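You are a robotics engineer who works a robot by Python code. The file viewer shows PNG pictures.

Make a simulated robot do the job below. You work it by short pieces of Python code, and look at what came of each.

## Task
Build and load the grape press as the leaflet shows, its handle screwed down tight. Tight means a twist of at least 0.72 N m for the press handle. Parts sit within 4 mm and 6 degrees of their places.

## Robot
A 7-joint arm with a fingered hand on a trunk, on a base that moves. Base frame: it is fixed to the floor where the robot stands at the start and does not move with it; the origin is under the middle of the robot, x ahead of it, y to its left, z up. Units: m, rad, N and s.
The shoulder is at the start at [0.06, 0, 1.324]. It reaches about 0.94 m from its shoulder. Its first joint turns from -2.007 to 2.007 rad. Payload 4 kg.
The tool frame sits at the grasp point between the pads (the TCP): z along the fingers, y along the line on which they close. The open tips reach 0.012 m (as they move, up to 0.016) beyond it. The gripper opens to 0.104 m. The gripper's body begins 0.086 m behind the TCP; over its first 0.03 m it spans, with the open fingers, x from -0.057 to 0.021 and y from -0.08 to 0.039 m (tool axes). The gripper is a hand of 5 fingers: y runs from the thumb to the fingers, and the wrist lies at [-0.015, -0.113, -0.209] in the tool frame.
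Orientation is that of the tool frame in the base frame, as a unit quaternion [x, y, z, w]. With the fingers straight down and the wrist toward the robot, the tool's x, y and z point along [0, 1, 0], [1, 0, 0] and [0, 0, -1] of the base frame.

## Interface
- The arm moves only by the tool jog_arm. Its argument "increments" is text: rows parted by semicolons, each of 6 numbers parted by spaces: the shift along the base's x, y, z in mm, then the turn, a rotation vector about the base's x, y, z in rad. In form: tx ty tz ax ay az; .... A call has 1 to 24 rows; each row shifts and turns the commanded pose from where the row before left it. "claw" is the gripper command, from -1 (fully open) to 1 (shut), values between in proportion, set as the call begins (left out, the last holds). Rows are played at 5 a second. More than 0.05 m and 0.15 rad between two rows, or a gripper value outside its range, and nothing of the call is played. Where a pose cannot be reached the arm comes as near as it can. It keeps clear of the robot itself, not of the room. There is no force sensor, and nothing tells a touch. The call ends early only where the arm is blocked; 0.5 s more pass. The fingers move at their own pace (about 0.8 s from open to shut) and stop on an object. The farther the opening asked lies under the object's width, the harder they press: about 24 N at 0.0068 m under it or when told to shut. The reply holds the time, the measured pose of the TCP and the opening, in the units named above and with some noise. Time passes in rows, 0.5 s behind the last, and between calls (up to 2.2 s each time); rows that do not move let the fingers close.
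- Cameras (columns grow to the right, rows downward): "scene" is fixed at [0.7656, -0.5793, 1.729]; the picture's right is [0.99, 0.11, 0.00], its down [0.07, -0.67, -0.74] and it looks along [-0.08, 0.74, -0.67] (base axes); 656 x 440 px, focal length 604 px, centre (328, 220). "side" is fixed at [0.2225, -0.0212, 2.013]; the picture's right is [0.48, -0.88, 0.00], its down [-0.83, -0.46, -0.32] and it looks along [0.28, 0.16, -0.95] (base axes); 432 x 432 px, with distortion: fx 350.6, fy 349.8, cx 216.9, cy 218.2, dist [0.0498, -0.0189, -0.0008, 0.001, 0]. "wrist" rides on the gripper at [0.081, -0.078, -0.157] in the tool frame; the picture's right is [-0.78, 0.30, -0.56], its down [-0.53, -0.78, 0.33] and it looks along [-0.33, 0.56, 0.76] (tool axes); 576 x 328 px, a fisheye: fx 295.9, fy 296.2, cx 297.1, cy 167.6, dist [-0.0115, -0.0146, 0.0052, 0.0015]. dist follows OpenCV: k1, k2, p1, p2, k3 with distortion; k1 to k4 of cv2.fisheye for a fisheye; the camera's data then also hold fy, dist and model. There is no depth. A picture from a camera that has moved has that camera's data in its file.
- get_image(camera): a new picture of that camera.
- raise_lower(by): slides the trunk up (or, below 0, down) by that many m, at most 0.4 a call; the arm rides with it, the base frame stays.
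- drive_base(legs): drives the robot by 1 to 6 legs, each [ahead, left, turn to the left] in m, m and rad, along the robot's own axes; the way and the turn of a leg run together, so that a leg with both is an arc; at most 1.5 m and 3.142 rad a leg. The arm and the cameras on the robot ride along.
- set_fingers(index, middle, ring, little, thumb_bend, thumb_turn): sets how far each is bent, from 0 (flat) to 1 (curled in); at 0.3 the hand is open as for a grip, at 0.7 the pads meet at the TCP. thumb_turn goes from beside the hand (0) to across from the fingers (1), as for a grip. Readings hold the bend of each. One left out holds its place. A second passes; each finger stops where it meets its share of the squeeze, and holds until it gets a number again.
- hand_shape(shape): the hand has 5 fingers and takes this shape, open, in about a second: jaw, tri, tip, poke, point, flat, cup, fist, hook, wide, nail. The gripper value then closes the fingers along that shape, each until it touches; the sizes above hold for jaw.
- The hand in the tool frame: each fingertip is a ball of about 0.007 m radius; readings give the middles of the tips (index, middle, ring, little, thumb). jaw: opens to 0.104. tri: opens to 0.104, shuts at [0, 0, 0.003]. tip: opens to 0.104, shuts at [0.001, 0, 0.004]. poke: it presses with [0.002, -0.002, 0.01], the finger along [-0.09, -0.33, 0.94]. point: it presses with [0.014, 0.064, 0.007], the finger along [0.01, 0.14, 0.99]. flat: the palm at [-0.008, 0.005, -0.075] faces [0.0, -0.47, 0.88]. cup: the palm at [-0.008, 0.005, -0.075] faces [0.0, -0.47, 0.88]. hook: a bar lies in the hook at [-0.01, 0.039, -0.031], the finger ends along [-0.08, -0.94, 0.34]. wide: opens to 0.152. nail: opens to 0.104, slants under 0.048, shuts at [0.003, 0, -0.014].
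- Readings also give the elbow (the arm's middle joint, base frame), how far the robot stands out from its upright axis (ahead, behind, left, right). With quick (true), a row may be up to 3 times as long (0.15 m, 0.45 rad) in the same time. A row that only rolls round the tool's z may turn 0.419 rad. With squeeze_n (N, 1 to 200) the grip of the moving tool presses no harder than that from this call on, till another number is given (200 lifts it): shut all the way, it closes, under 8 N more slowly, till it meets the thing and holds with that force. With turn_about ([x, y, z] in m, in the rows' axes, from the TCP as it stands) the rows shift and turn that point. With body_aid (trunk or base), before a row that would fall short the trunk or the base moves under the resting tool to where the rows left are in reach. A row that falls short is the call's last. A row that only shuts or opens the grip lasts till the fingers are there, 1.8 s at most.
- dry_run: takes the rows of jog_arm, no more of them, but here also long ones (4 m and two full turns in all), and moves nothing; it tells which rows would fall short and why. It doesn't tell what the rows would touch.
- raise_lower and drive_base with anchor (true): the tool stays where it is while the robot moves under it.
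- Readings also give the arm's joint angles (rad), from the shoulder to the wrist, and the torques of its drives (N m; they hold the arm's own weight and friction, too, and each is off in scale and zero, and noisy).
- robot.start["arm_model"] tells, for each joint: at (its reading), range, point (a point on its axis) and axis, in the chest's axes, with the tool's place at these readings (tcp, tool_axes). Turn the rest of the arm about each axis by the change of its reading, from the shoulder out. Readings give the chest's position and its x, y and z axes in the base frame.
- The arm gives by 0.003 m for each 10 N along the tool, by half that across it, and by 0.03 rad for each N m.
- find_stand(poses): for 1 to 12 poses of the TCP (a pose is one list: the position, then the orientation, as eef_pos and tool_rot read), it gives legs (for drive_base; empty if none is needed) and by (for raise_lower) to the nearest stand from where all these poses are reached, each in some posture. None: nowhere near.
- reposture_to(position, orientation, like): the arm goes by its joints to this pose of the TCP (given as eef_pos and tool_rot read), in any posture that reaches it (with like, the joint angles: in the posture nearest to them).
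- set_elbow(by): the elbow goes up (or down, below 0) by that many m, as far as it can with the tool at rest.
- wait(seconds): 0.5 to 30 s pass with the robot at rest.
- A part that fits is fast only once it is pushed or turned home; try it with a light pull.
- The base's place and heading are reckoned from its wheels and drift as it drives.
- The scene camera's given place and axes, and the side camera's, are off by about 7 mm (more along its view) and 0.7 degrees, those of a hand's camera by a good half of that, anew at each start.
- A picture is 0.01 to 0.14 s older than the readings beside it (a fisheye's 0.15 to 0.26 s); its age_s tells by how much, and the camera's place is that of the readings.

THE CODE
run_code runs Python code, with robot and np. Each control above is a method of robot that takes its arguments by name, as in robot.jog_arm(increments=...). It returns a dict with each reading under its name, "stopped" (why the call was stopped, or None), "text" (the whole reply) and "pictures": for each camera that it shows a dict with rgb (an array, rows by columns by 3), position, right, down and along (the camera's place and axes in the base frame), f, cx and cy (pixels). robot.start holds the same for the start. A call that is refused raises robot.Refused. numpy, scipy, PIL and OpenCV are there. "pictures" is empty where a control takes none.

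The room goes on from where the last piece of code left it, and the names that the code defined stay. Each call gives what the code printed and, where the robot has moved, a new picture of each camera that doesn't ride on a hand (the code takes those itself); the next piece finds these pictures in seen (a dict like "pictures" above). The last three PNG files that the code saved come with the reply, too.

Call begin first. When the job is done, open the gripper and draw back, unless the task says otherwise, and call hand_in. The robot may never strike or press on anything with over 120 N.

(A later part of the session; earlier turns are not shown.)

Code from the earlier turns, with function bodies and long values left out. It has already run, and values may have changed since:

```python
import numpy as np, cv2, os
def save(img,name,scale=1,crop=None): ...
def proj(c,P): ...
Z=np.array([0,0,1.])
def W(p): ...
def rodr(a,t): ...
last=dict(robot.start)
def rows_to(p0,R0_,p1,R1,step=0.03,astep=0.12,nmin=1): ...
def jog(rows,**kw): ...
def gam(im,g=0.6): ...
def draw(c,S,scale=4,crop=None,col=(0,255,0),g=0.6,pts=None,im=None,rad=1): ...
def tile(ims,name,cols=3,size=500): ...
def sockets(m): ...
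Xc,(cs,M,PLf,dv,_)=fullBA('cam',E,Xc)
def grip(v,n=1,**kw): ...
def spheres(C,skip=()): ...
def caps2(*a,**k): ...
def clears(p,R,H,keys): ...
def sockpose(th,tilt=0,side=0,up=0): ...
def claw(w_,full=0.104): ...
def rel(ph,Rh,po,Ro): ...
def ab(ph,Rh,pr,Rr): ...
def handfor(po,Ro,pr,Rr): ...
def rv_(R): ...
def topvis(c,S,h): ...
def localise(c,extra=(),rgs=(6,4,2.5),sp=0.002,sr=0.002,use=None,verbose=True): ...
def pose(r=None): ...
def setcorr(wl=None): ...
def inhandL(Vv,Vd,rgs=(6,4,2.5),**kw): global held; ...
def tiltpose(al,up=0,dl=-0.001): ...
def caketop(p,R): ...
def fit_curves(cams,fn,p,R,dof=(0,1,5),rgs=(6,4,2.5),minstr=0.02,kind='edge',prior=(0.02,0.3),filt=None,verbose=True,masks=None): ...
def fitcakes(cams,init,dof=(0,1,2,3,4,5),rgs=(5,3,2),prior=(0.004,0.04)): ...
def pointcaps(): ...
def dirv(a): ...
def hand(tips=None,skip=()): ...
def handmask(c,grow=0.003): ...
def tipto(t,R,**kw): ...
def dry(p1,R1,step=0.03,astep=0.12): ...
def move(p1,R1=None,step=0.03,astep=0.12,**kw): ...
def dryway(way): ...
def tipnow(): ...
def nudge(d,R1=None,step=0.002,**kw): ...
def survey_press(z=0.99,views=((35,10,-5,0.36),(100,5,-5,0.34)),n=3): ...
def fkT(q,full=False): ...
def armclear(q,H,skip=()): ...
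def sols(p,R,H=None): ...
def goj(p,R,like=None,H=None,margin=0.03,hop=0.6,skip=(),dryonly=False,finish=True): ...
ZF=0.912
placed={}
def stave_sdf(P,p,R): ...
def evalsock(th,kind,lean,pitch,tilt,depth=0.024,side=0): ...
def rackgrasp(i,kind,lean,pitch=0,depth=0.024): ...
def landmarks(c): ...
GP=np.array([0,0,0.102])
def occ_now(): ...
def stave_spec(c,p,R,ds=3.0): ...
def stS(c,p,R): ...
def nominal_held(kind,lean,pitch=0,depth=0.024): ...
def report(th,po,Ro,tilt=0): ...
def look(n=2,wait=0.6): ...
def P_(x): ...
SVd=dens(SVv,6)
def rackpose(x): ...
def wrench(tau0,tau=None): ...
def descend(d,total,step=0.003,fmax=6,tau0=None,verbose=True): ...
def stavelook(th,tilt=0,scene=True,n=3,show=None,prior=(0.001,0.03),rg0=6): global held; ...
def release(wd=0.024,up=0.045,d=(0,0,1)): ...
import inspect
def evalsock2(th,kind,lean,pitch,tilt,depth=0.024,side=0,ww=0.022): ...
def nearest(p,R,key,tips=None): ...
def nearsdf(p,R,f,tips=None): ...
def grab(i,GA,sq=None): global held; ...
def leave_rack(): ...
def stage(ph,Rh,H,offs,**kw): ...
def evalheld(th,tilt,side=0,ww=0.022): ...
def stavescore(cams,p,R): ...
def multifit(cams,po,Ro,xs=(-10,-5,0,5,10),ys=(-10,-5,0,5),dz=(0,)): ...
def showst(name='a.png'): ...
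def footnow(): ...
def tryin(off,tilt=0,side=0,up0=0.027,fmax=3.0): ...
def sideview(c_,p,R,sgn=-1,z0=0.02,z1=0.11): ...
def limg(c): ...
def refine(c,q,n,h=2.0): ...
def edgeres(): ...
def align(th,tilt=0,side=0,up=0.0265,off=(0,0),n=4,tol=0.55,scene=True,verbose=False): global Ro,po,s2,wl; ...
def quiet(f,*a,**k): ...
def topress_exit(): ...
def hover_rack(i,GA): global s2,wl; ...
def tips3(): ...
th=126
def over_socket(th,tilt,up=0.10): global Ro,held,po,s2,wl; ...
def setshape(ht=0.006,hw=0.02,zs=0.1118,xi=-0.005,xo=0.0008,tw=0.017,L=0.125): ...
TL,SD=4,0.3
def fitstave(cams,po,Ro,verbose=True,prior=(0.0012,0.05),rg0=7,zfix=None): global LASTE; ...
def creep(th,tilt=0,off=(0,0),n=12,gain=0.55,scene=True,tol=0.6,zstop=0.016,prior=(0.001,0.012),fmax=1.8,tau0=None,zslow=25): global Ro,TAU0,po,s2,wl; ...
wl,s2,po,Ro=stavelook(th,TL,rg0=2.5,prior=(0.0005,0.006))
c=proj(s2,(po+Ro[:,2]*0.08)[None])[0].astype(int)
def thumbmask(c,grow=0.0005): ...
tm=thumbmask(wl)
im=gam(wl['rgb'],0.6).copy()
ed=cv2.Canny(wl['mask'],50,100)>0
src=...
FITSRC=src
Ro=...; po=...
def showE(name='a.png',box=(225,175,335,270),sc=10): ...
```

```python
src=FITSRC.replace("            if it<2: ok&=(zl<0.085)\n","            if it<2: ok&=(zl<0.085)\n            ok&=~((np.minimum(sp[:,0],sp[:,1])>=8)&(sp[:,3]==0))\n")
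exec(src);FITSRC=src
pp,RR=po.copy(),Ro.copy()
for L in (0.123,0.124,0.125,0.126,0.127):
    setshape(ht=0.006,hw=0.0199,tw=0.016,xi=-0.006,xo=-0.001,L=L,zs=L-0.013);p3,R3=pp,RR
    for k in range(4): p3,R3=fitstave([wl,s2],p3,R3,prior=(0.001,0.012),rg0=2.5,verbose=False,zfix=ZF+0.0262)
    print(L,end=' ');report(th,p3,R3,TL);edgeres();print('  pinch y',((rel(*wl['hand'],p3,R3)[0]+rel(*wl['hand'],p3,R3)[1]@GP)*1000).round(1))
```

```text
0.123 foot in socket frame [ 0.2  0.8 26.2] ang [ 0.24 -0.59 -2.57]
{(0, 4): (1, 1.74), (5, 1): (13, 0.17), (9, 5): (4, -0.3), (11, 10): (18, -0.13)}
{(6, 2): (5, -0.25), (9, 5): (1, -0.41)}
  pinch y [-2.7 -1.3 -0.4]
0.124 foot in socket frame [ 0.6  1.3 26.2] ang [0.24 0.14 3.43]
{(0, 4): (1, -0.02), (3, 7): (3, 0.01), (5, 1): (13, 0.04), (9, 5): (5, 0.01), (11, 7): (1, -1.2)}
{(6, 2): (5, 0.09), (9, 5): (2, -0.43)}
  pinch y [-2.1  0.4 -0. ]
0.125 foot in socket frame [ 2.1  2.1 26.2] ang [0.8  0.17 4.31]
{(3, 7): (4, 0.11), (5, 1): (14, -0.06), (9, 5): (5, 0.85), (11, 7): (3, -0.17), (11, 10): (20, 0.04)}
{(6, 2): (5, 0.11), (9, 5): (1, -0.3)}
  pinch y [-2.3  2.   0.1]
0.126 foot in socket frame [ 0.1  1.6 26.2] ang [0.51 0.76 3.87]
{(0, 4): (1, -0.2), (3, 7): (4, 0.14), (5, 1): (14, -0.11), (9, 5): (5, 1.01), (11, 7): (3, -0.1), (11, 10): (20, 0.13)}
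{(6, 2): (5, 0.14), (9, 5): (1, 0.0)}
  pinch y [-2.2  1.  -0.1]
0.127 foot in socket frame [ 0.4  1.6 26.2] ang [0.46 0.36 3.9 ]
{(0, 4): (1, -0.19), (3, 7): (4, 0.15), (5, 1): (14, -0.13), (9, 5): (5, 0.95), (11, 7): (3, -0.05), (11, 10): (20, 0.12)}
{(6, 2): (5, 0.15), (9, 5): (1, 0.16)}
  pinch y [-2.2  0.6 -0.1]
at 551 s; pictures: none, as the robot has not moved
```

```python
setshape(ht=0.006,hw=0.0199,tw=0.0158,xi=-0.006,xo=-0.001,L=0.1263,zs=0.1128);po,Ro=pp,RR
for k in range(4): po,Ro=fitstave([wl,s2],po,Ro,prior=(0.001,0.012),rg0=2.5,verbose=False,zfix=ZF+0.0262)
report(th,po,Ro,TL);held=rel(*wl['hand'],po,Ro)
ph,Rh=handfor(*sockpose(th,TL,SD,0.0262),*held);p,R=pose();jog(rows_to(p,R,ph,Rh,0.002,0.02)+[np.zeros(6)])
wl,s2,po,Ro=stavelook(th,TL,rg0=2.2,prior=(0.0003,0.003));print(clears(*pose(),hand(),['shelf','leaflet','spindle','staves']))
print(creep(th,TL,off=(0.3,0),prior=(0.0003,0.003),n=14));showE()
```

```text
foot in socket frame [ 0.1  1.6 26.2] ang [0.46 0.7  3.81]
loc {'sock': 9, 'rim': 17, 'plate': 39, 'block': 79, 'stave': 43, 'shelf': 1} med 0.19 hand shift [-0.3 -1.5  1.1] [ 0.18 -0.12  0.14]
stave fit [(47, 0.22), (4, 0.3)] [-0.   0.3 -0. ] [ 0.  -0.  -0.9]
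foot in socket frame [-0.8  0.  26.9] ang [ 0.18  0.35 -0.57]
{'shelf': 10.9, 'leaflet': 15.7, 'spindle': 14.9, 'staves': 18.3}
0 foot [-1.1  0.  26.9] ang [ 0.2  0.4 -0.6] F [0. 0. 0.]
1 foot [-0.9 -0.4 25.1] ang [ 0.2  0.4 -0.6] F [ 0.  -0.1 -0. ]
2 foot [-0.7  0.  24.1] ang [ 0.1  0.3 -0.5] F [ 0.1 -0.1 -0.1]
3 foot [ 0.3 -0.3 23.6] ang [ 0.1  0.4 -0.7] F [-0.  -0.1  0.1]
4 foot [ 0.2  0.6 22.4] ang [ 0.1  0.3 -1.4] F [ 0.1 -0.  -0.1]
5 foot [-0.6  0.  21.5] ang [ 0.1  0.3 -1.2] F [ 0.1 -0.   0.2]
6 foot [-0.6 -0.  21.5] ang [ 0.   0.3 -1.4] F [0.1 0.  0.1]
7 foot [ 0.5 -0.1 21.7] ang [ 0.   0.3 -1.6] F [ 0.1 -0.1  0. ]
8 foot [ 0.1 -0.1 20.6] ang [ 0.   0.3 -0.5] F [-0.1  0.1  0.7]
9 foot [ 0.6  0.5 19.9] ang [-0.   0.4  0.3] F [-0.3  0.4  3.4]
False
at 563 s; pictures: scene, side, a.png
```

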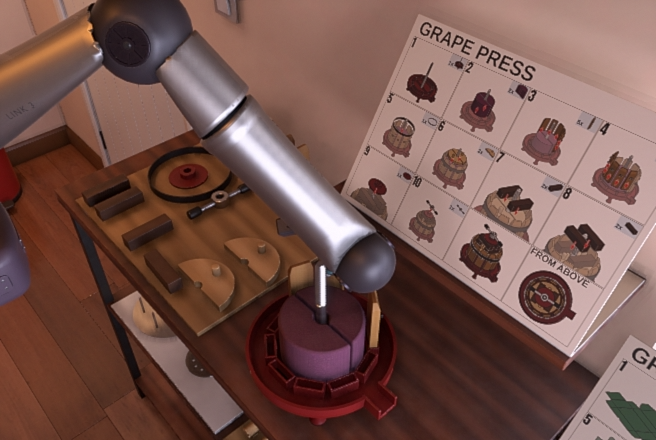

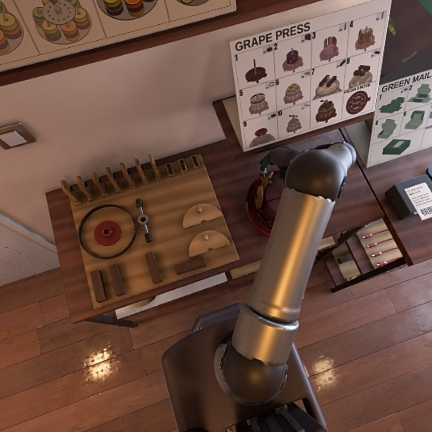

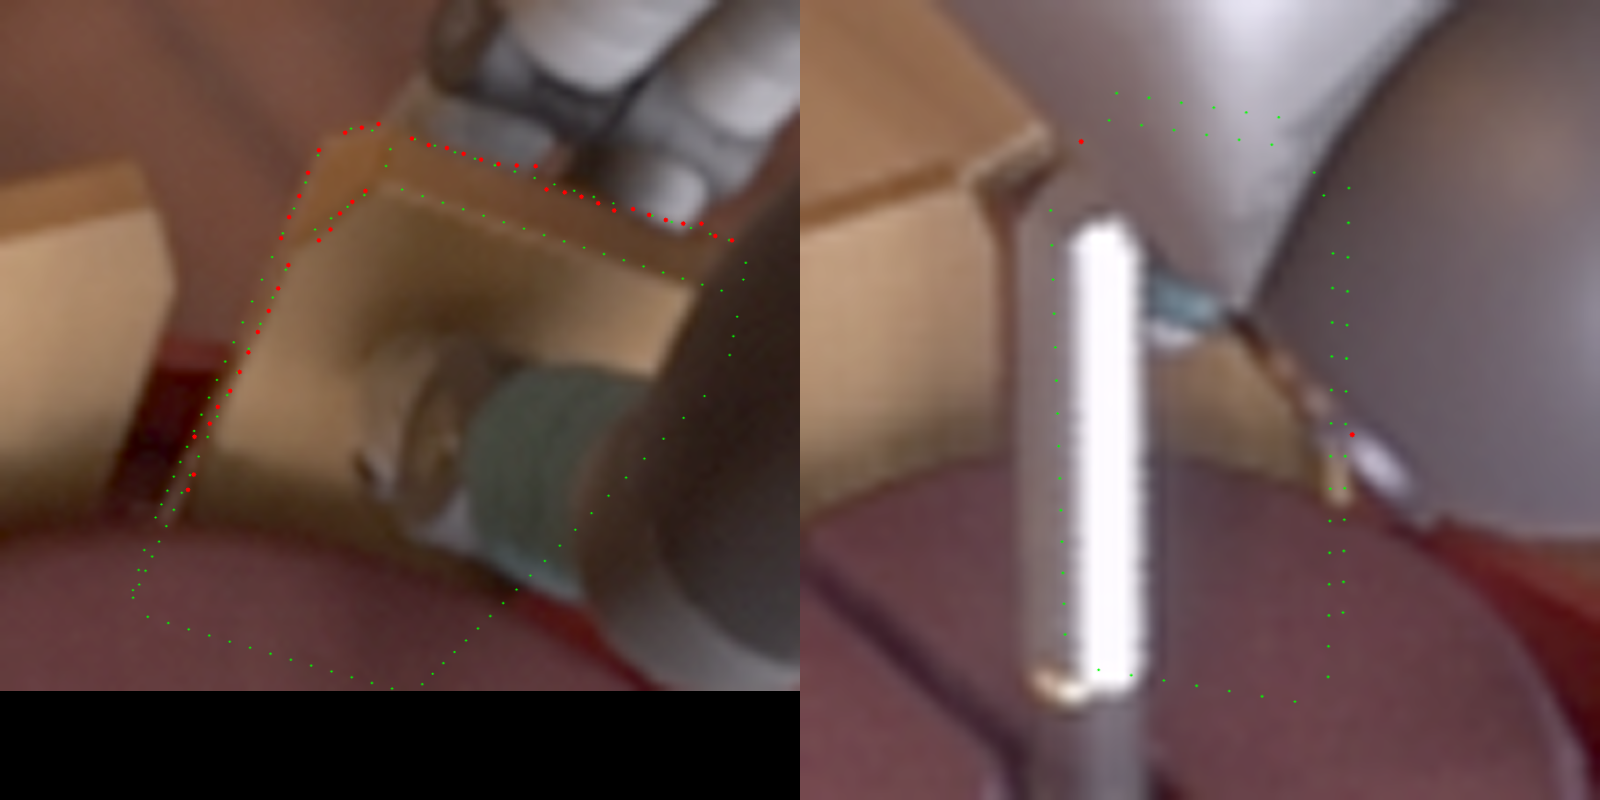

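```python
tau_free=TAU0.copy()
nudge([0,0,0.003],step=0.003);jog([np.zeros(6)])
wl,s2,po,Ro=quiet(stavelook,th,TL,scene=False,rg0=2.2,prior=(0.0003,0.003))
print(creep(th,TL,off=(-0.9,0),prior=(0.0003,0.003),n=12,scene=False,fmax=1.5,tol=0.5));showE()
```

```text
0 foot [ 1.8  0.1 21. ] ang [ 0.   0.4 -0.9] F [0. 0. 0.]
1 foot [ 0.3  0.1 21. ] ang [ 0.   0.3 -1.2] F [0.  0.  0.2]
2 foot [ 0.7  0.4 19.5] ang [ 0.   0.3 -0.1] F [-0.1  0.3  2.7]
False
at 567 s; pictures: scene, side, a.png
```

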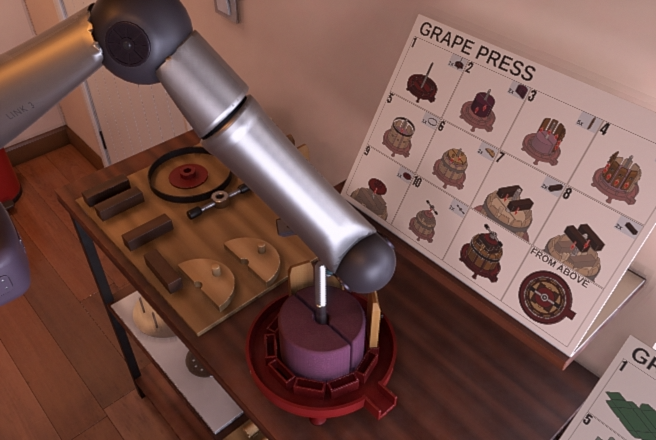

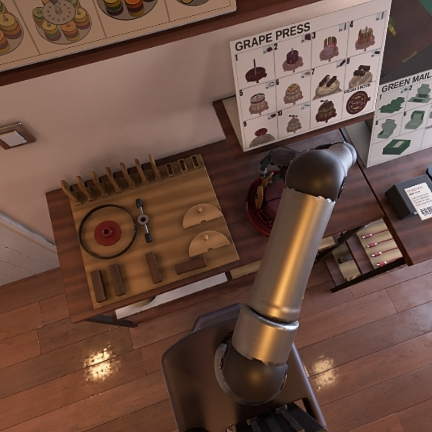

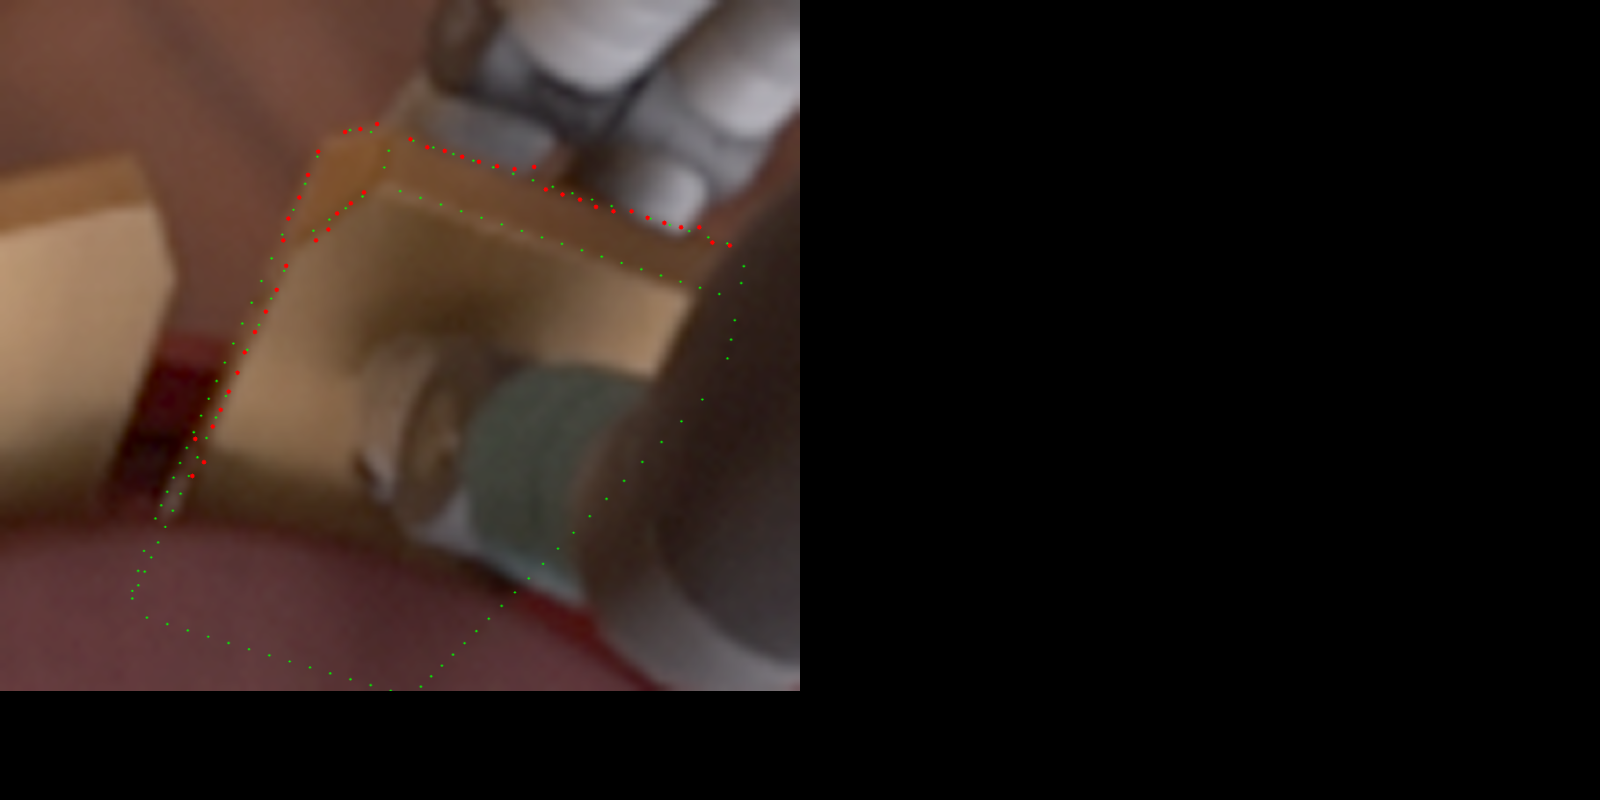

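```python
nudge([0,0,0.0035],step=0.0035);jog([np.zeros(6)])
w,s2=look(5);po,Ro=ab(*w['hand'],*held)
wl=localise(w,[SVd@Ro.T+po]+occ_now());setcorr(wl);po,Ro=ab(*wl['hand'],*held);report(th,po,Ro,TL);z0=po[2]
for k in range(4):
    po,Ro=fitstave([wl],po,Ro,prior=(0.0005,0.03),rg0=2.5,verbose=False,zfix=z0);report(th,po,Ro,TL)
edgeres()
b=(228,200,308,280)
im=draw(wl,stS(wl,po,Ro),10,b,g=0.45);im=draw(wl,sockets(M['sock']),10,b,col=(0,200,255),im=im,rad=2)
tile([draw(wl,np.zeros((1,6)),10,b,g=0.45),im],'a.png',2,800)
```

```text
loc {'sock': 9, 'rim': 16, 'plate': 39, 'block': 77, 'stave': 43, 'shelf': 1} med 0.2 hand shift [-0.  -1.6  0.6] [ 0.17 -0.11  0.14]
foot in socket frame [-1.  -0.4 23.2] ang [ 0.01  0.35 -0.17]
foot in socket frame [-1.5 -0.1 23.2] ang [ 0.34  0.61 -0.86]
foot in socket frame [-1.7  0.1 23.2] ang [ 0.45  0.67 -0.96]
foot in socket frame [-1.8  0.2 23.2] ang [ 0.49  0.75 -0.98]
foot in socket frame [-2.   0.2 23.2] ang [ 0.47  0.81 -0.97]
{(3, 7): (5, 0.13), (5, 1): (12, 0.03), (9, 5): (5, -0.1), (11, 7): (3, -0.4), (11, 10): (19, -0.04)}
at 569 s; pictures: scene, side, a.png
```

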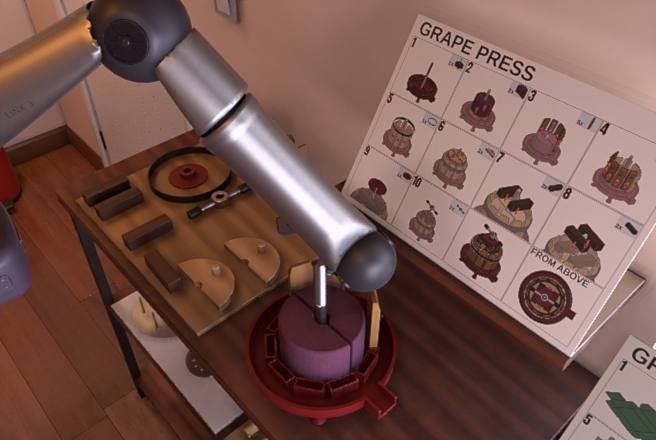

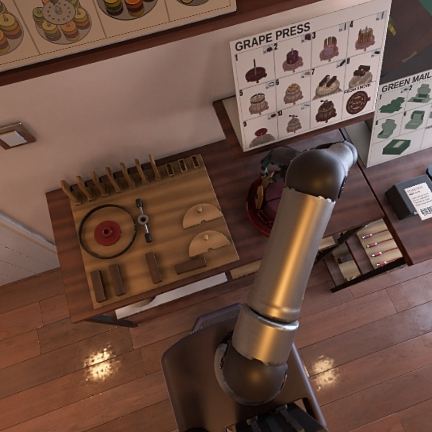

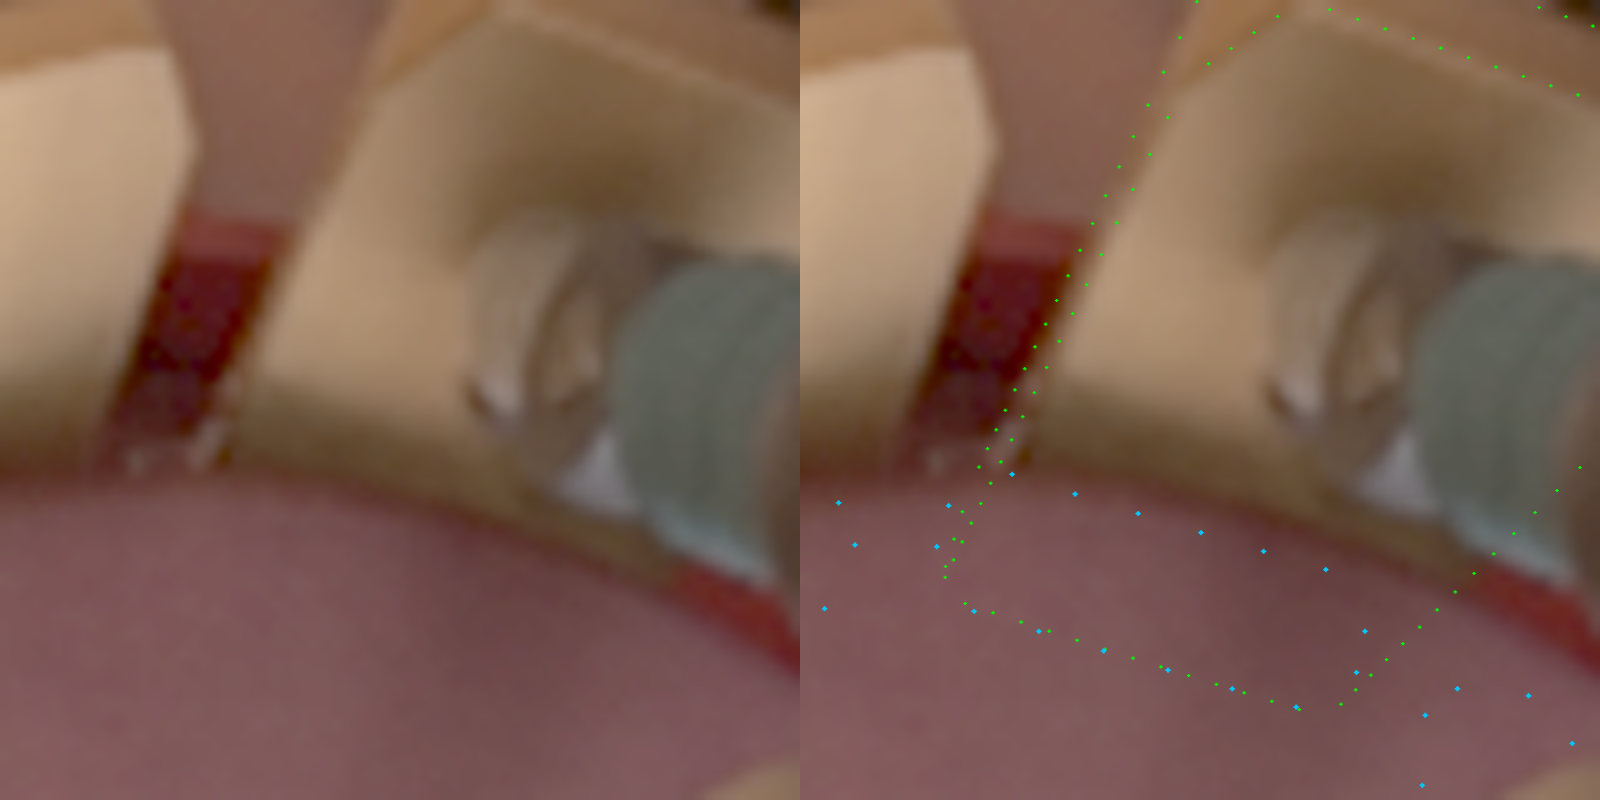

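```python
nudge([0,0,0.056],step=0.008);jog([np.zeros(6)])
w,s2=look(5);po,Ro=ab(*w['hand'],*held)
wl=localise(w,[SVd@Ro.T+po]+occ_now());setcorr(wl);po,Ro=ab(*wl['hand'],*held);report(th,po,Ro,TL);z0=po[2];pp,RR=po,Ro
for zf in (z0+0.002,None,z0):
    po,Ro=pp,RR
    for k in range(4): po,Ro=fitstave([wl,s2],po,Ro,prior=(0.001,0.03),rg0=3,verbose=False,zfix=zf)
    report(th,po,Ro,TL);edgeres()
showE(box=(225,175,345,295),sc=8);print(tips3())
```

```text
loc {'sock': 8, 'rim': 20, 'plate': 37, 'block': 73, 'stave': 79} med 0.17 hand shift [-0.6 -0.7  0.6] [ 0.19 -0.04  0.11]
foot in socket frame [-1.3  0.2 78.3] ang [ 0.02  0.27 -0.18]
foot in socket frame [-0.8 -1.  80.3] ang [-0.47 -0.56 -2.2 ]
{(0, 1): (16, 0.09), (0, 4): (10, -0.06), (3, 1): (2, 0.23), (3, 7): (5, 0.33), (5, 1): (22, -0.12), (9, 5): (5, 0.32), (11, 7): (3, 0.47), (11, 10): (20, 0.07)}
{(0, 1): (6, -0.3), (0, 2): (2, -0.06), (5, 1): (9, 0.22), (6, 2): (11, 0.18), (9, 5): (2, 0.28)}
foot in socket frame [-0.8 -1.  80.3] ang [-0.47 -0.55 -2.21]
{(0, 1): (16, 0.09), (0, 4): (10, -0.07), (3, 1): (2, 0.24), (3, 7): (5, 0.32), (5, 1): (22, -0.13), (9, 5): (5, 0.33), (11, 7): (3, 0.48), (11, 10): (20, 0.08)}
{(0, 1): (6, -0.31), (0, 2): (2, -0.05), (5, 1): (9, 0.21), (6, 2): (11, 0.17), (9, 5): (2, 0.27)}
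foot in socket frame [-0.1 -1.3 78.3] ang [-0.62 -0.24 -2.67]
{(0, 1): (16, -0.03), (0, 4): (10, -0.27), (3, 1): (2, 0.11), (3, 7): (5, 0.23), (5, 1): (22, -0.08), (9, 5): (5, -0.63), (11, 7): (3, 0.75), (11, 10): (20, 0.04)}
{(0, 1): (1, -0.73), (0, 2): (2, 0.31), (5, 1): (9, 0.04), (6, 2): (11, -0.01), (9, 5): (2, 0.03)}
(0.007, [[9.3, 10.4, 3.7], [-9.8, 11.6, 4.7], [-0.4, -12.7, 2.2]])
at 572 s; pictures: scene, side, a.png
```

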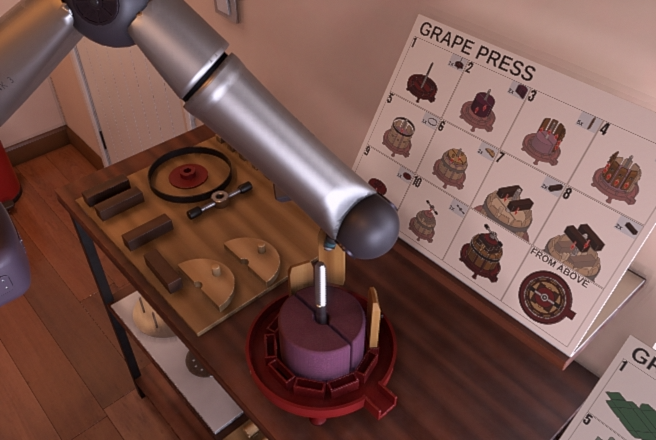

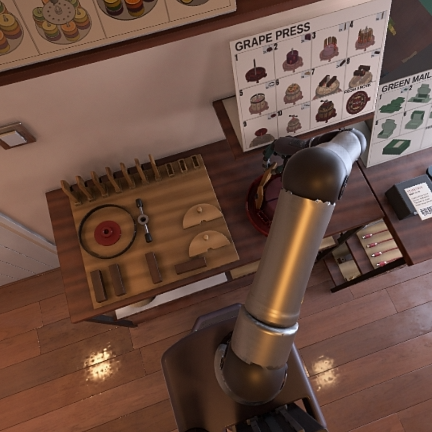

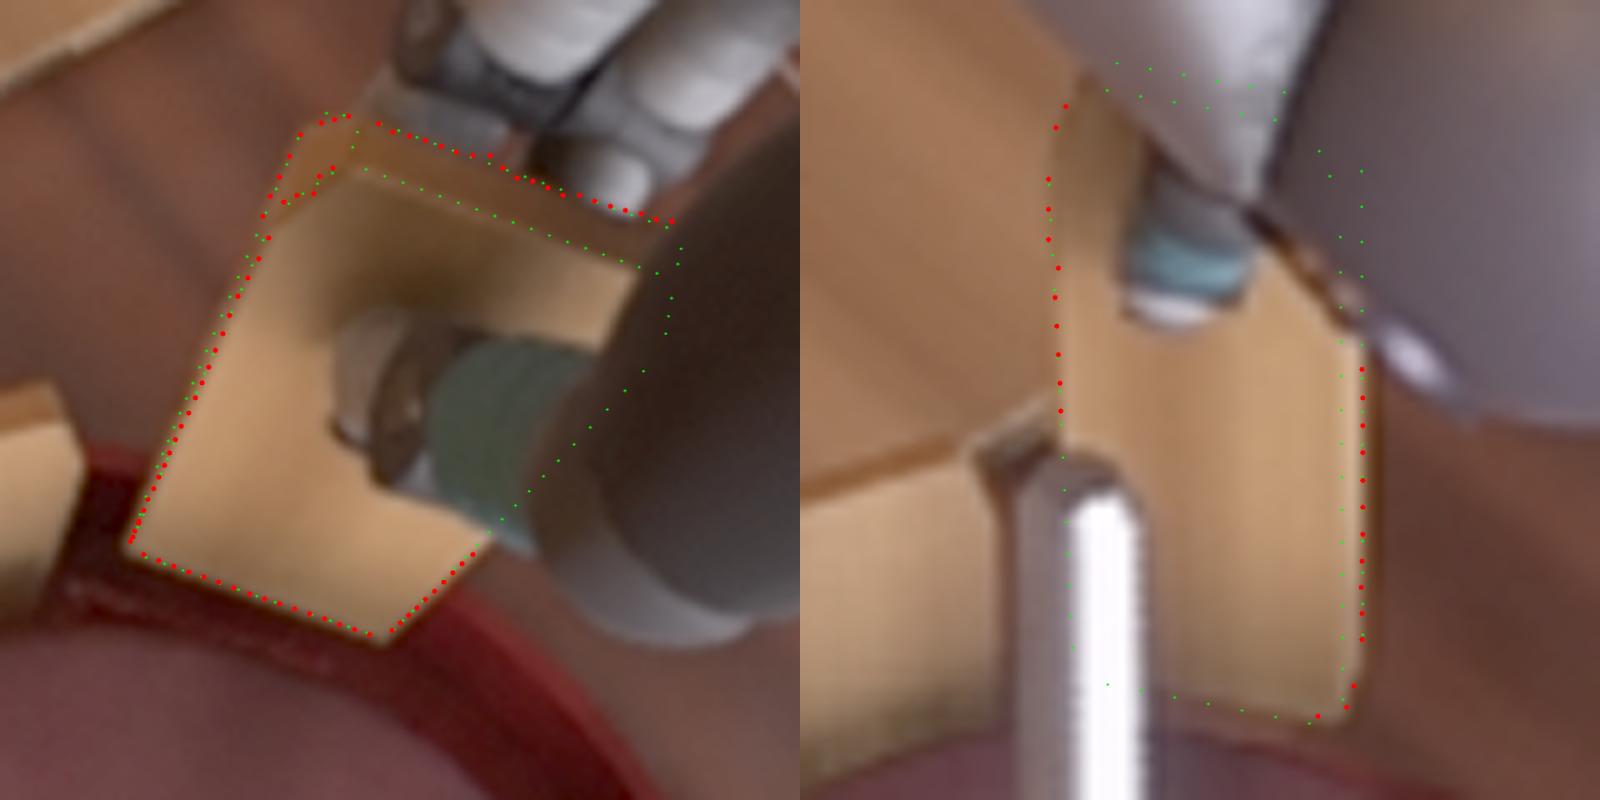

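```python
po,Ro=pp,RR
for k in range(4): po,Ro=fitstave([wl,s2],po,Ro,prior=(0.001,0.03),rg0=3,verbose=False)
held=rel(*wl['hand'],po,Ro)
ph,Rh=handfor(*sockpose(th,TL,0,0.079),*held);p,R=pose();jog(rows_to(p,R,ph,Rh,0.002,0.02)+[np.zeros(6)])
wl,s2,po,Ro=stavelook(th,TL,rg0=2.5,prior=(0.001,0.02),n=5);edgeres();print(tips3())
print(evalheld(th,TL,0));HREF=held
def frozenlook(th,tilt,n=2):
    w,s2=look(n);po,Ro=ab(*w['hand'],*held)
    wl=localise(w,[SVd@Ro.T+po]+occ_now(),verbose=False);setcorr(wl);po,Ro=ab(*wl['hand'],*held)
    return wl,s2,po,Ro
def creepF(th,tilt=0,off=(0,0),n=14,gain=0.55,tol=0.5,zstop=0.016,fmax=1.5,zslow=25):
    global wl,s2,po,Ro,TAU0
    ps,R0=sockpose(th);TAU0=np.array(last['joint torques'])
    for k in range(n):
        e=R0.T@(po-ps)*1000;e[:2]-=off;F=wrench(TAU0);lat=np.abs(e[:2]).max()
        p3,R3=fitstave([wl],po,Ro,prior=(0.0002,0.002),rg0=2.2,verbose=False)
        print(k,'foot',e.round(1),'ang',rv_(sockpose(th,tilt)[1].T@Ro).round(1),'dyaw',rv_(Ro.T@R3)[2].round(1),'F',(R0.T@F).round(1))
        if e[2]<zstop*1000: return True
        if F[2]>fmax or np.linalg.norm(F[:2])>3: return False
        dz=-0.0015 if lat<tol else (-0.0012 if e[2]>zslow else -0.0002)
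        if e[2]<19.5 or e[2]>29: dz=-0.002
        d=R0@np.r_[-gain*e[:2]*0.001,dz];jog([np.r_[W(d)*1000,0,0,0],np.zeros(6)])
        wl,s2,po,Ro=frozenlook(th,tilt)
    return None
d,F=descend([0,0,-1],footnow()[2]-0.029,0.008,2.0)
wl,s2,po,Ro=frozenlook(th,TL)
print(creepF(th,TL,off=(0.2,0)));showE()
```

```text
loc {'sock': 8, 'rim': 20, 'plate': 37, 'block': 73, 'stave': 76} med 0.19 hand shift [-0.3 -0.4 -0.5] [ 0.18 -0.02  0.05]
stave fit [(81, 0.18), (31, 0.25)] [-0.  -0.   0.1] [-0.  -0.   0.1]
foot in socket frame [ 1.5  0.3 79.5] ang [ 0.24 -0.38 -0.28]
{(0, 1): (16, 0.1), (0, 4): (9, -0.03), (3, 1): (2, 0.31), (3, 7): (5, 0.34), (5, 1): (21, -0.15), (9, 5): (5, 1.19), (11, 7): (3, 0.41), (11, 10): (20, 0.15)}
{(0, 1): (6, -0.36), (0, 2): (2, -0.22), (5, 1): (9, 0.2), (6, 2): (12, 0.25), (9, 5): (2, 0.15)}
(0.007, [[9.3, 10.4, 3.7], [-9.8, 11.6, 4.7], [-0.4, -12.7, 2.2]])
[(13.4, 18.3, 31.7), (8.7, 18.1, 19.8), (6.9, 16.1, 17.9), (5.1, 6.5, 17.2), (5.2, 3.3, 17.2), (5.2, 3.3, 20.1), (5.1, 8.0, 20.1), (7.4, 15.9, 20.1)]
[(np.float64(8.0), [-0.0, -0.0, -0.0]), (np.float64(16.2), [0.0, 0.0, -0.0]), (np.float64(22.6), [0.7, -0.2, 0.6]), (np.float64(29.4), [0.7, -0.0, 0.5]), (np.float64(36.8), [0.5, 0.1, 0.3]), (np.float64(43.5), [0.2, 0.1, -0.2]), (np.float64(50.8), [0.2, 0.2, -0.1])]
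0 foot [ 1.8  0.1 29.2] ang [ 0.2 -0.4 -0.3] dyaw 1.3 F [0. 0. 0.]
1 foot [ 0.1  0.5 27.8] ang [ 0.2 -0.4 -0.3] dyaw 0.2 F [-0.2  0.  -0. ]
2 foot [-0.3 -0.2 26.4] ang [ 0.2 -0.4 -0.3] dyaw 0.3 F [ 0.   0.  -0.1]
3 foot [ 0.3 -0.6 25. ] ang [ 0.2 -0.3 -0.3] dyaw -1.0 F [ 0.1  0.  -0.2]
4 foot [ 0.4  0.  25.2] ang [ 0.2 -0.3 -0.3] dyaw -0.2 F [-0.   0.1 -0.1]
5 foot [-0.1 -0.6 22.9] ang [ 0.3 -0.4 -0.3] dyaw 1.4 F [ 0.1  0.1 -0.1]
6 foot [-0.1 -0.6 23. ] ang [ 0.3 -0.4 -0.3] dyaw 1.4 F [ 0.1  0.1 -0.1]
7 foot [-0.3  0.  23.3] ang [ 0.2 -0.4 -0.3] dyaw 0.5 F [ 0.1 -0.  -0. ]
8 foot [ 0.1  0.5 21.3] ang [ 0.2 -0.4 -0.3] dyaw 0.8 F [0.1 0.  0. ]
9 foot [-0.   0.4 21.3] ang [ 0.2 -0.4 -0.3] dyaw 0.8 F [-0.1 -0.1 -0. ]
10 foot [ 0.3 -0.  20.4] ang [ 0.2 -0.3 -0.2] dyaw 1.1 F [-0.1 -0.2  0.5]
11 foot [ 0.2  0.7 18.5] ang [ 0.2 -0.3 -0.2] dyaw 1.3 F [ 0.1 -0.2  0.1]
12 foot [ 0.  -0.1 15.8] ang [ 0.2 -0.3 -0.2] dyaw 1.5 F [ 0.  -0.1  0.3]
True
at 593 s; pictures: scene, side, a.png
```

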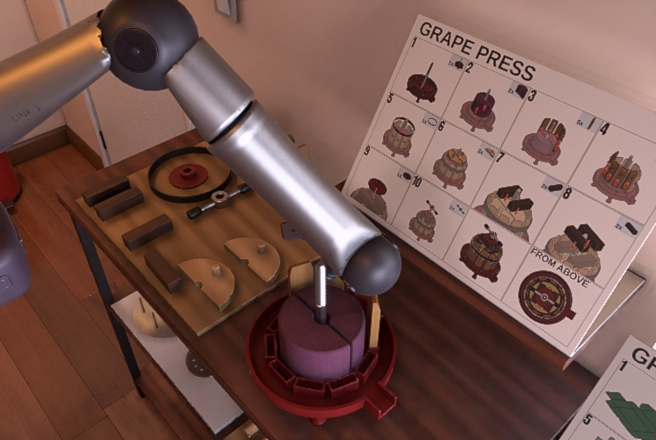

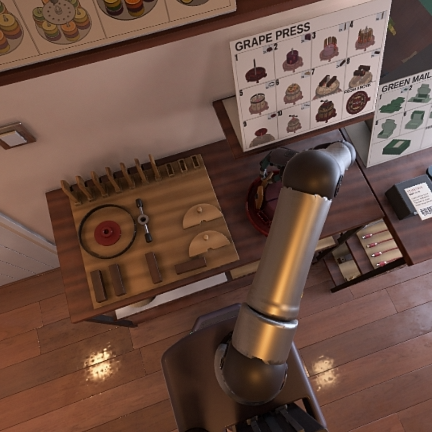

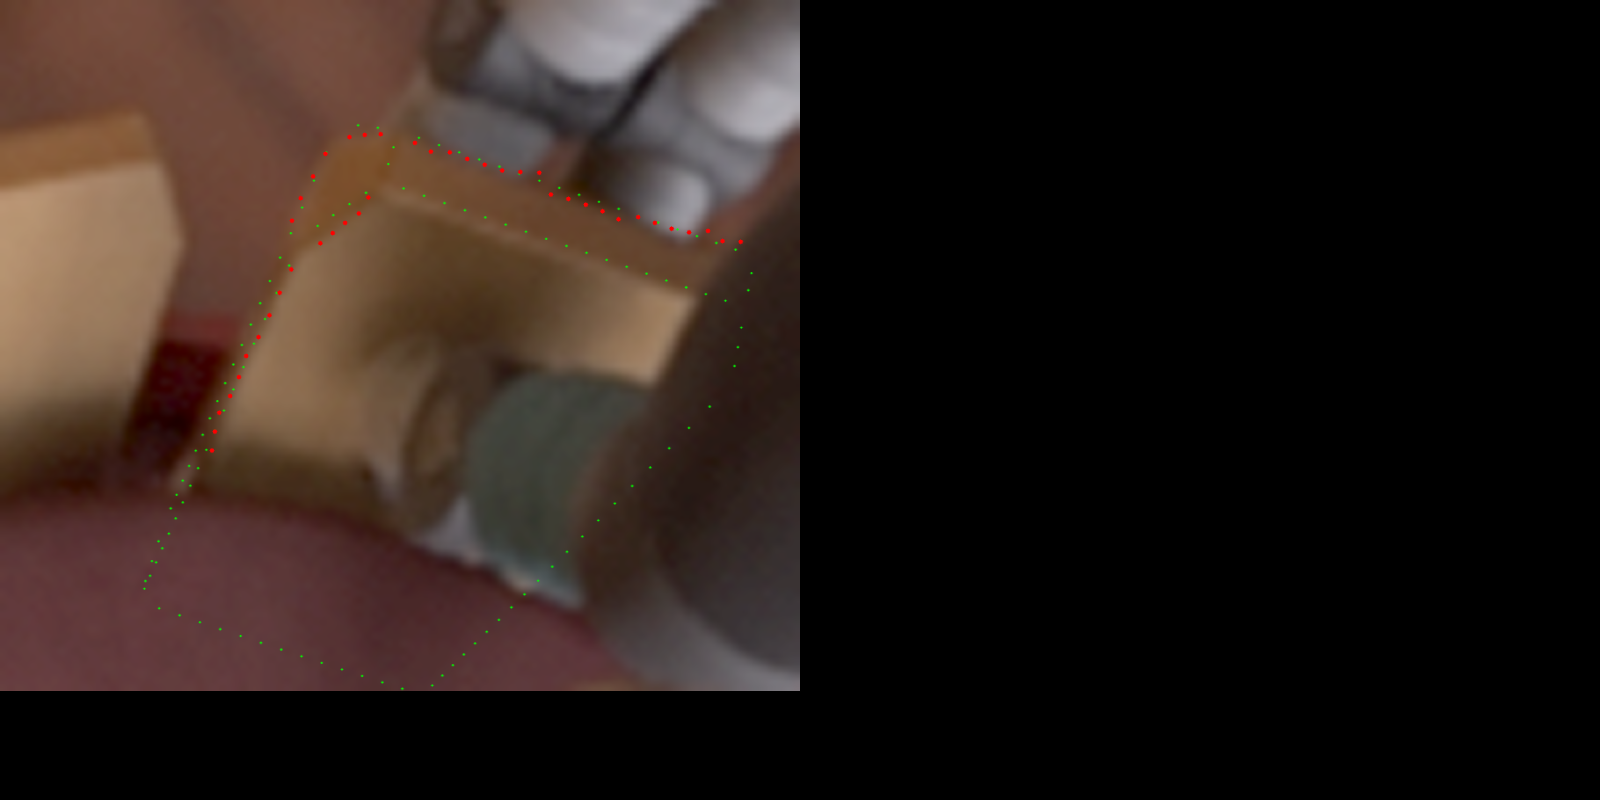

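```python
ax_=-Ro[:,2]
d,F=descend(ax_,0.012,0.003,2.5,tau0=TAU0)
wl,s2,po,Ro=frozenlook(th,TL);report(th,po,Ro,TL);print(clears(*pose(),hand(),['shelf','leaflet','spindle','staves']))
if F[2]<2.5:
    d,F=descend(ax_,0.007,0.00175,2.5,tau0=TAU0)
    wl,s2,po,Ro=frozenlook(th,TL);report(th,po,Ro,TL);print(clears(*pose(),hand(),['shelf','leaflet','spindle','staves']))
save(draw(wl,stS(wl,po,Ro),2.5,(0,0,576,328)),'a.png')
```

```text
[(np.float64(2.3), [0.3, -0.5, 1.5]), (np.float64(4.8), [-0.8, 0.3, 2.6])]
foot in socket frame [ 0.6  0.1 10.9] ang [ 0.17 -0.36 -0.23]
{'shelf': 5.5, 'leaflet': 12.3, 'spindle': 6.0, 'staves': 14.9}
at 595 s; pictures: scene, side, a.png
```

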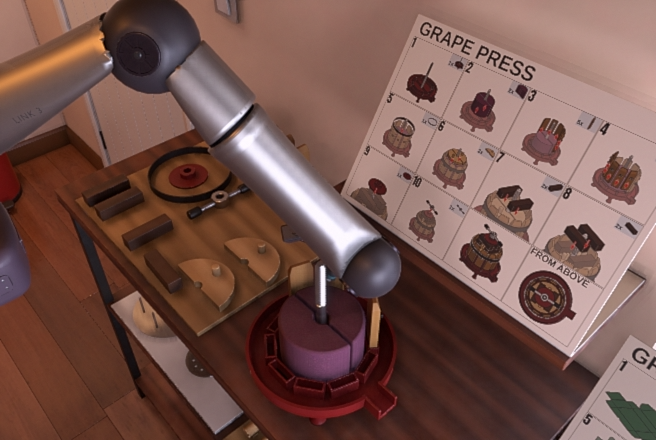

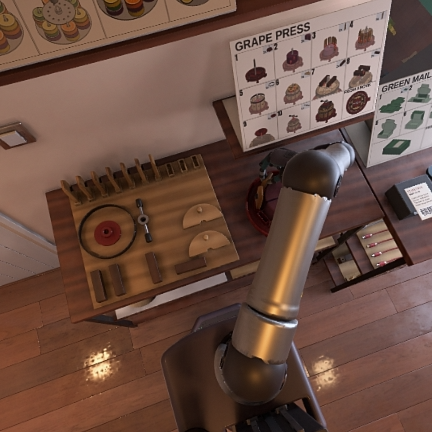

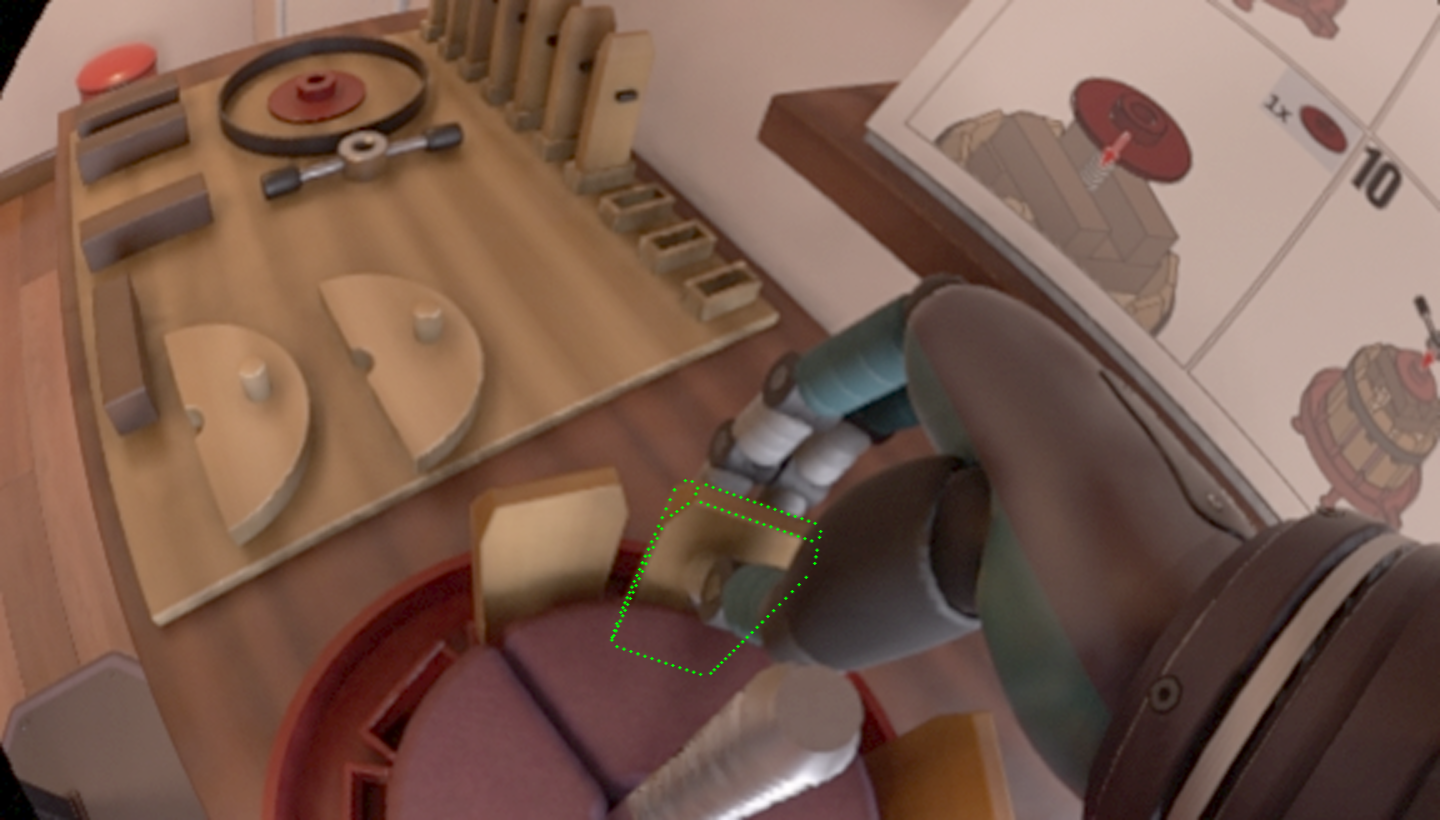

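```python
R0=sockpose(th)[1]
nudge(R0[:,0]*0.002,step=0.001);jog([np.zeros(6)]);print((R0.T@wrench(TAU0)).round(1),clears(*pose(),hand(),['shelf','spindle']))
dv=-Z*0.012+R0[:,0]*0.0015
d,F=descend(dv/np.linalg.norm(dv),0.012,0.002,3.5,tau0=TAU0)
wl,s2,po,Ro=frozenlook(th,TL);report(th,po,Ro,TL);print(clears(*pose(),hand(),['shelf','leaflet','spindle','staves']))
save(draw(wl,stS(wl,po,Ro),2.5,(0,0,576,328)),'a.png')
```

```text
[-0.5  0.  -0.2] {'shelf': 3.0, 'spindle': 7.4}
[(np.float64(1.1), [0.1, -0.3, 0.3]), (np.float64(3.6), [0.3, -0.4, 1.1]), (np.float64(3.9), [-0.3, 0.2, 1.6]), (np.float64(6.0), [-0.1, 0.6, 1.6]), (np.float64(6.7), [-1.0, 0.7, 4.4])]
foot in socket frame [3.7 0.3 2.3] ang [ 0.17 -0.39 -0.16]
{'shelf': 3.1, 'leaflet': 14.6, 'spindle': 4.0, 'staves': 16.9}
at 600 s; pictures: scene, side, a.png
```

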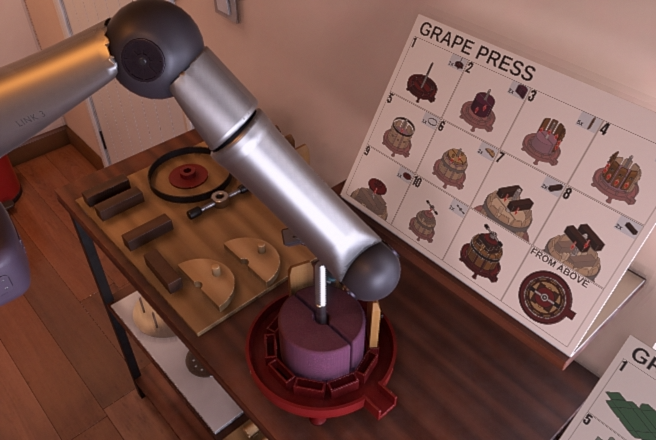

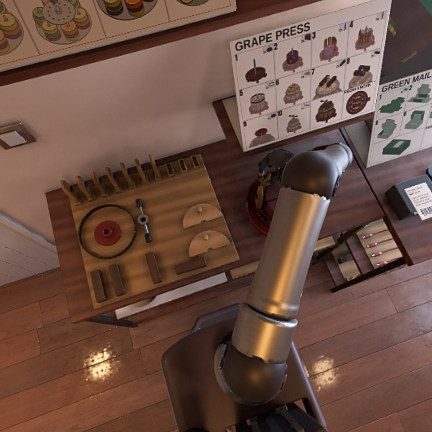

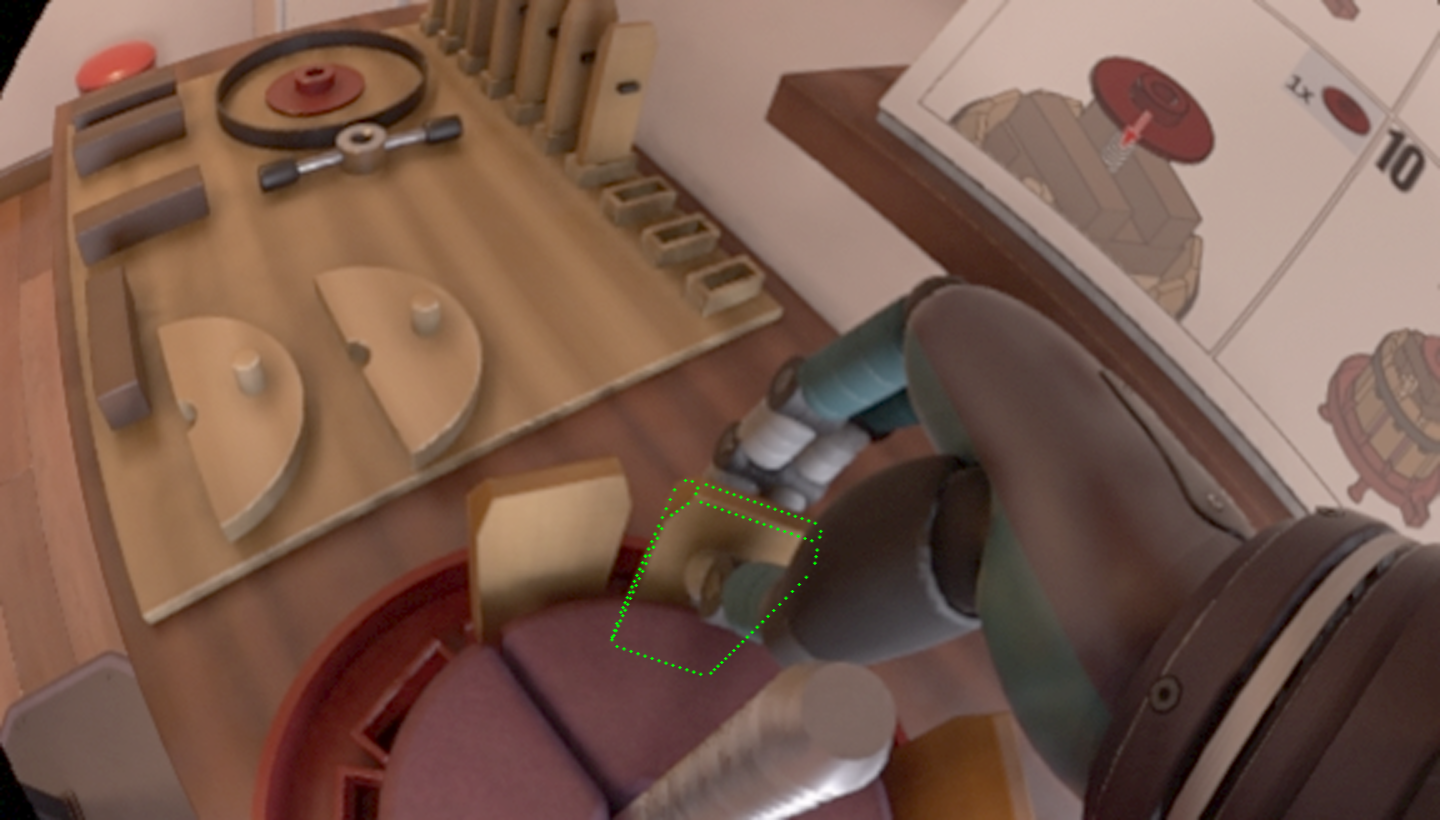

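```python
nudge([0,0,0.002]-R0[:,0]*0.0005)
grip(claw(0.020),3);print(tips3())
placed[126]=sockpose(126,1.5)
p,R=pose();keys=['shelf','leaflet','spindle','staves']
for dz,dr,dp in ((0,0,0),(0.008,0,0),(0.008,0,1.5),(0.016,0,2),(0.03,0.001,3),(0.045,0.006,3)):
    print(dz,dr,dp,clears(p+Z*dz-R0[:,0]*dr,R@rodr(np.array([1.,0,0]),-np.radians(dp)),hand(),keys))
```

```text
(0.0204, [[9.0, 17.0, 4.0], [-9.3, 16.8, 3.9], [0.0, -17.6, 2.5]])
0 0 0 {'shelf': 3.0, 'leaflet': 14.5, 'spindle': 5.2, 'staves': 2.2}
0.008 0 0 {'shelf': 3.0, 'leaflet': 10.3, 'spindle': 7.1, 'staves': 2.4}
0.008 0 1.5 {'shelf': 4.9, 'leaflet': 11.9, 'spindle': 5.5, 'staves': 2.4}
0.016 0 2 {'shelf': 5.5, 'leaflet': 10.9, 'spindle': 8.6, 'staves': 2.6}
0.03 0.001 3 {'shelf': 9.1, 'leaflet': 14.6, 'spindle': 14.6, 'staves': 4.9}
0.045 0.006 3 {'shelf': 13.2, 'leaflet': 18.5, 'spindle': 9.9, 'staves': 11.6}
at 602 s; pictures: scene, side
```

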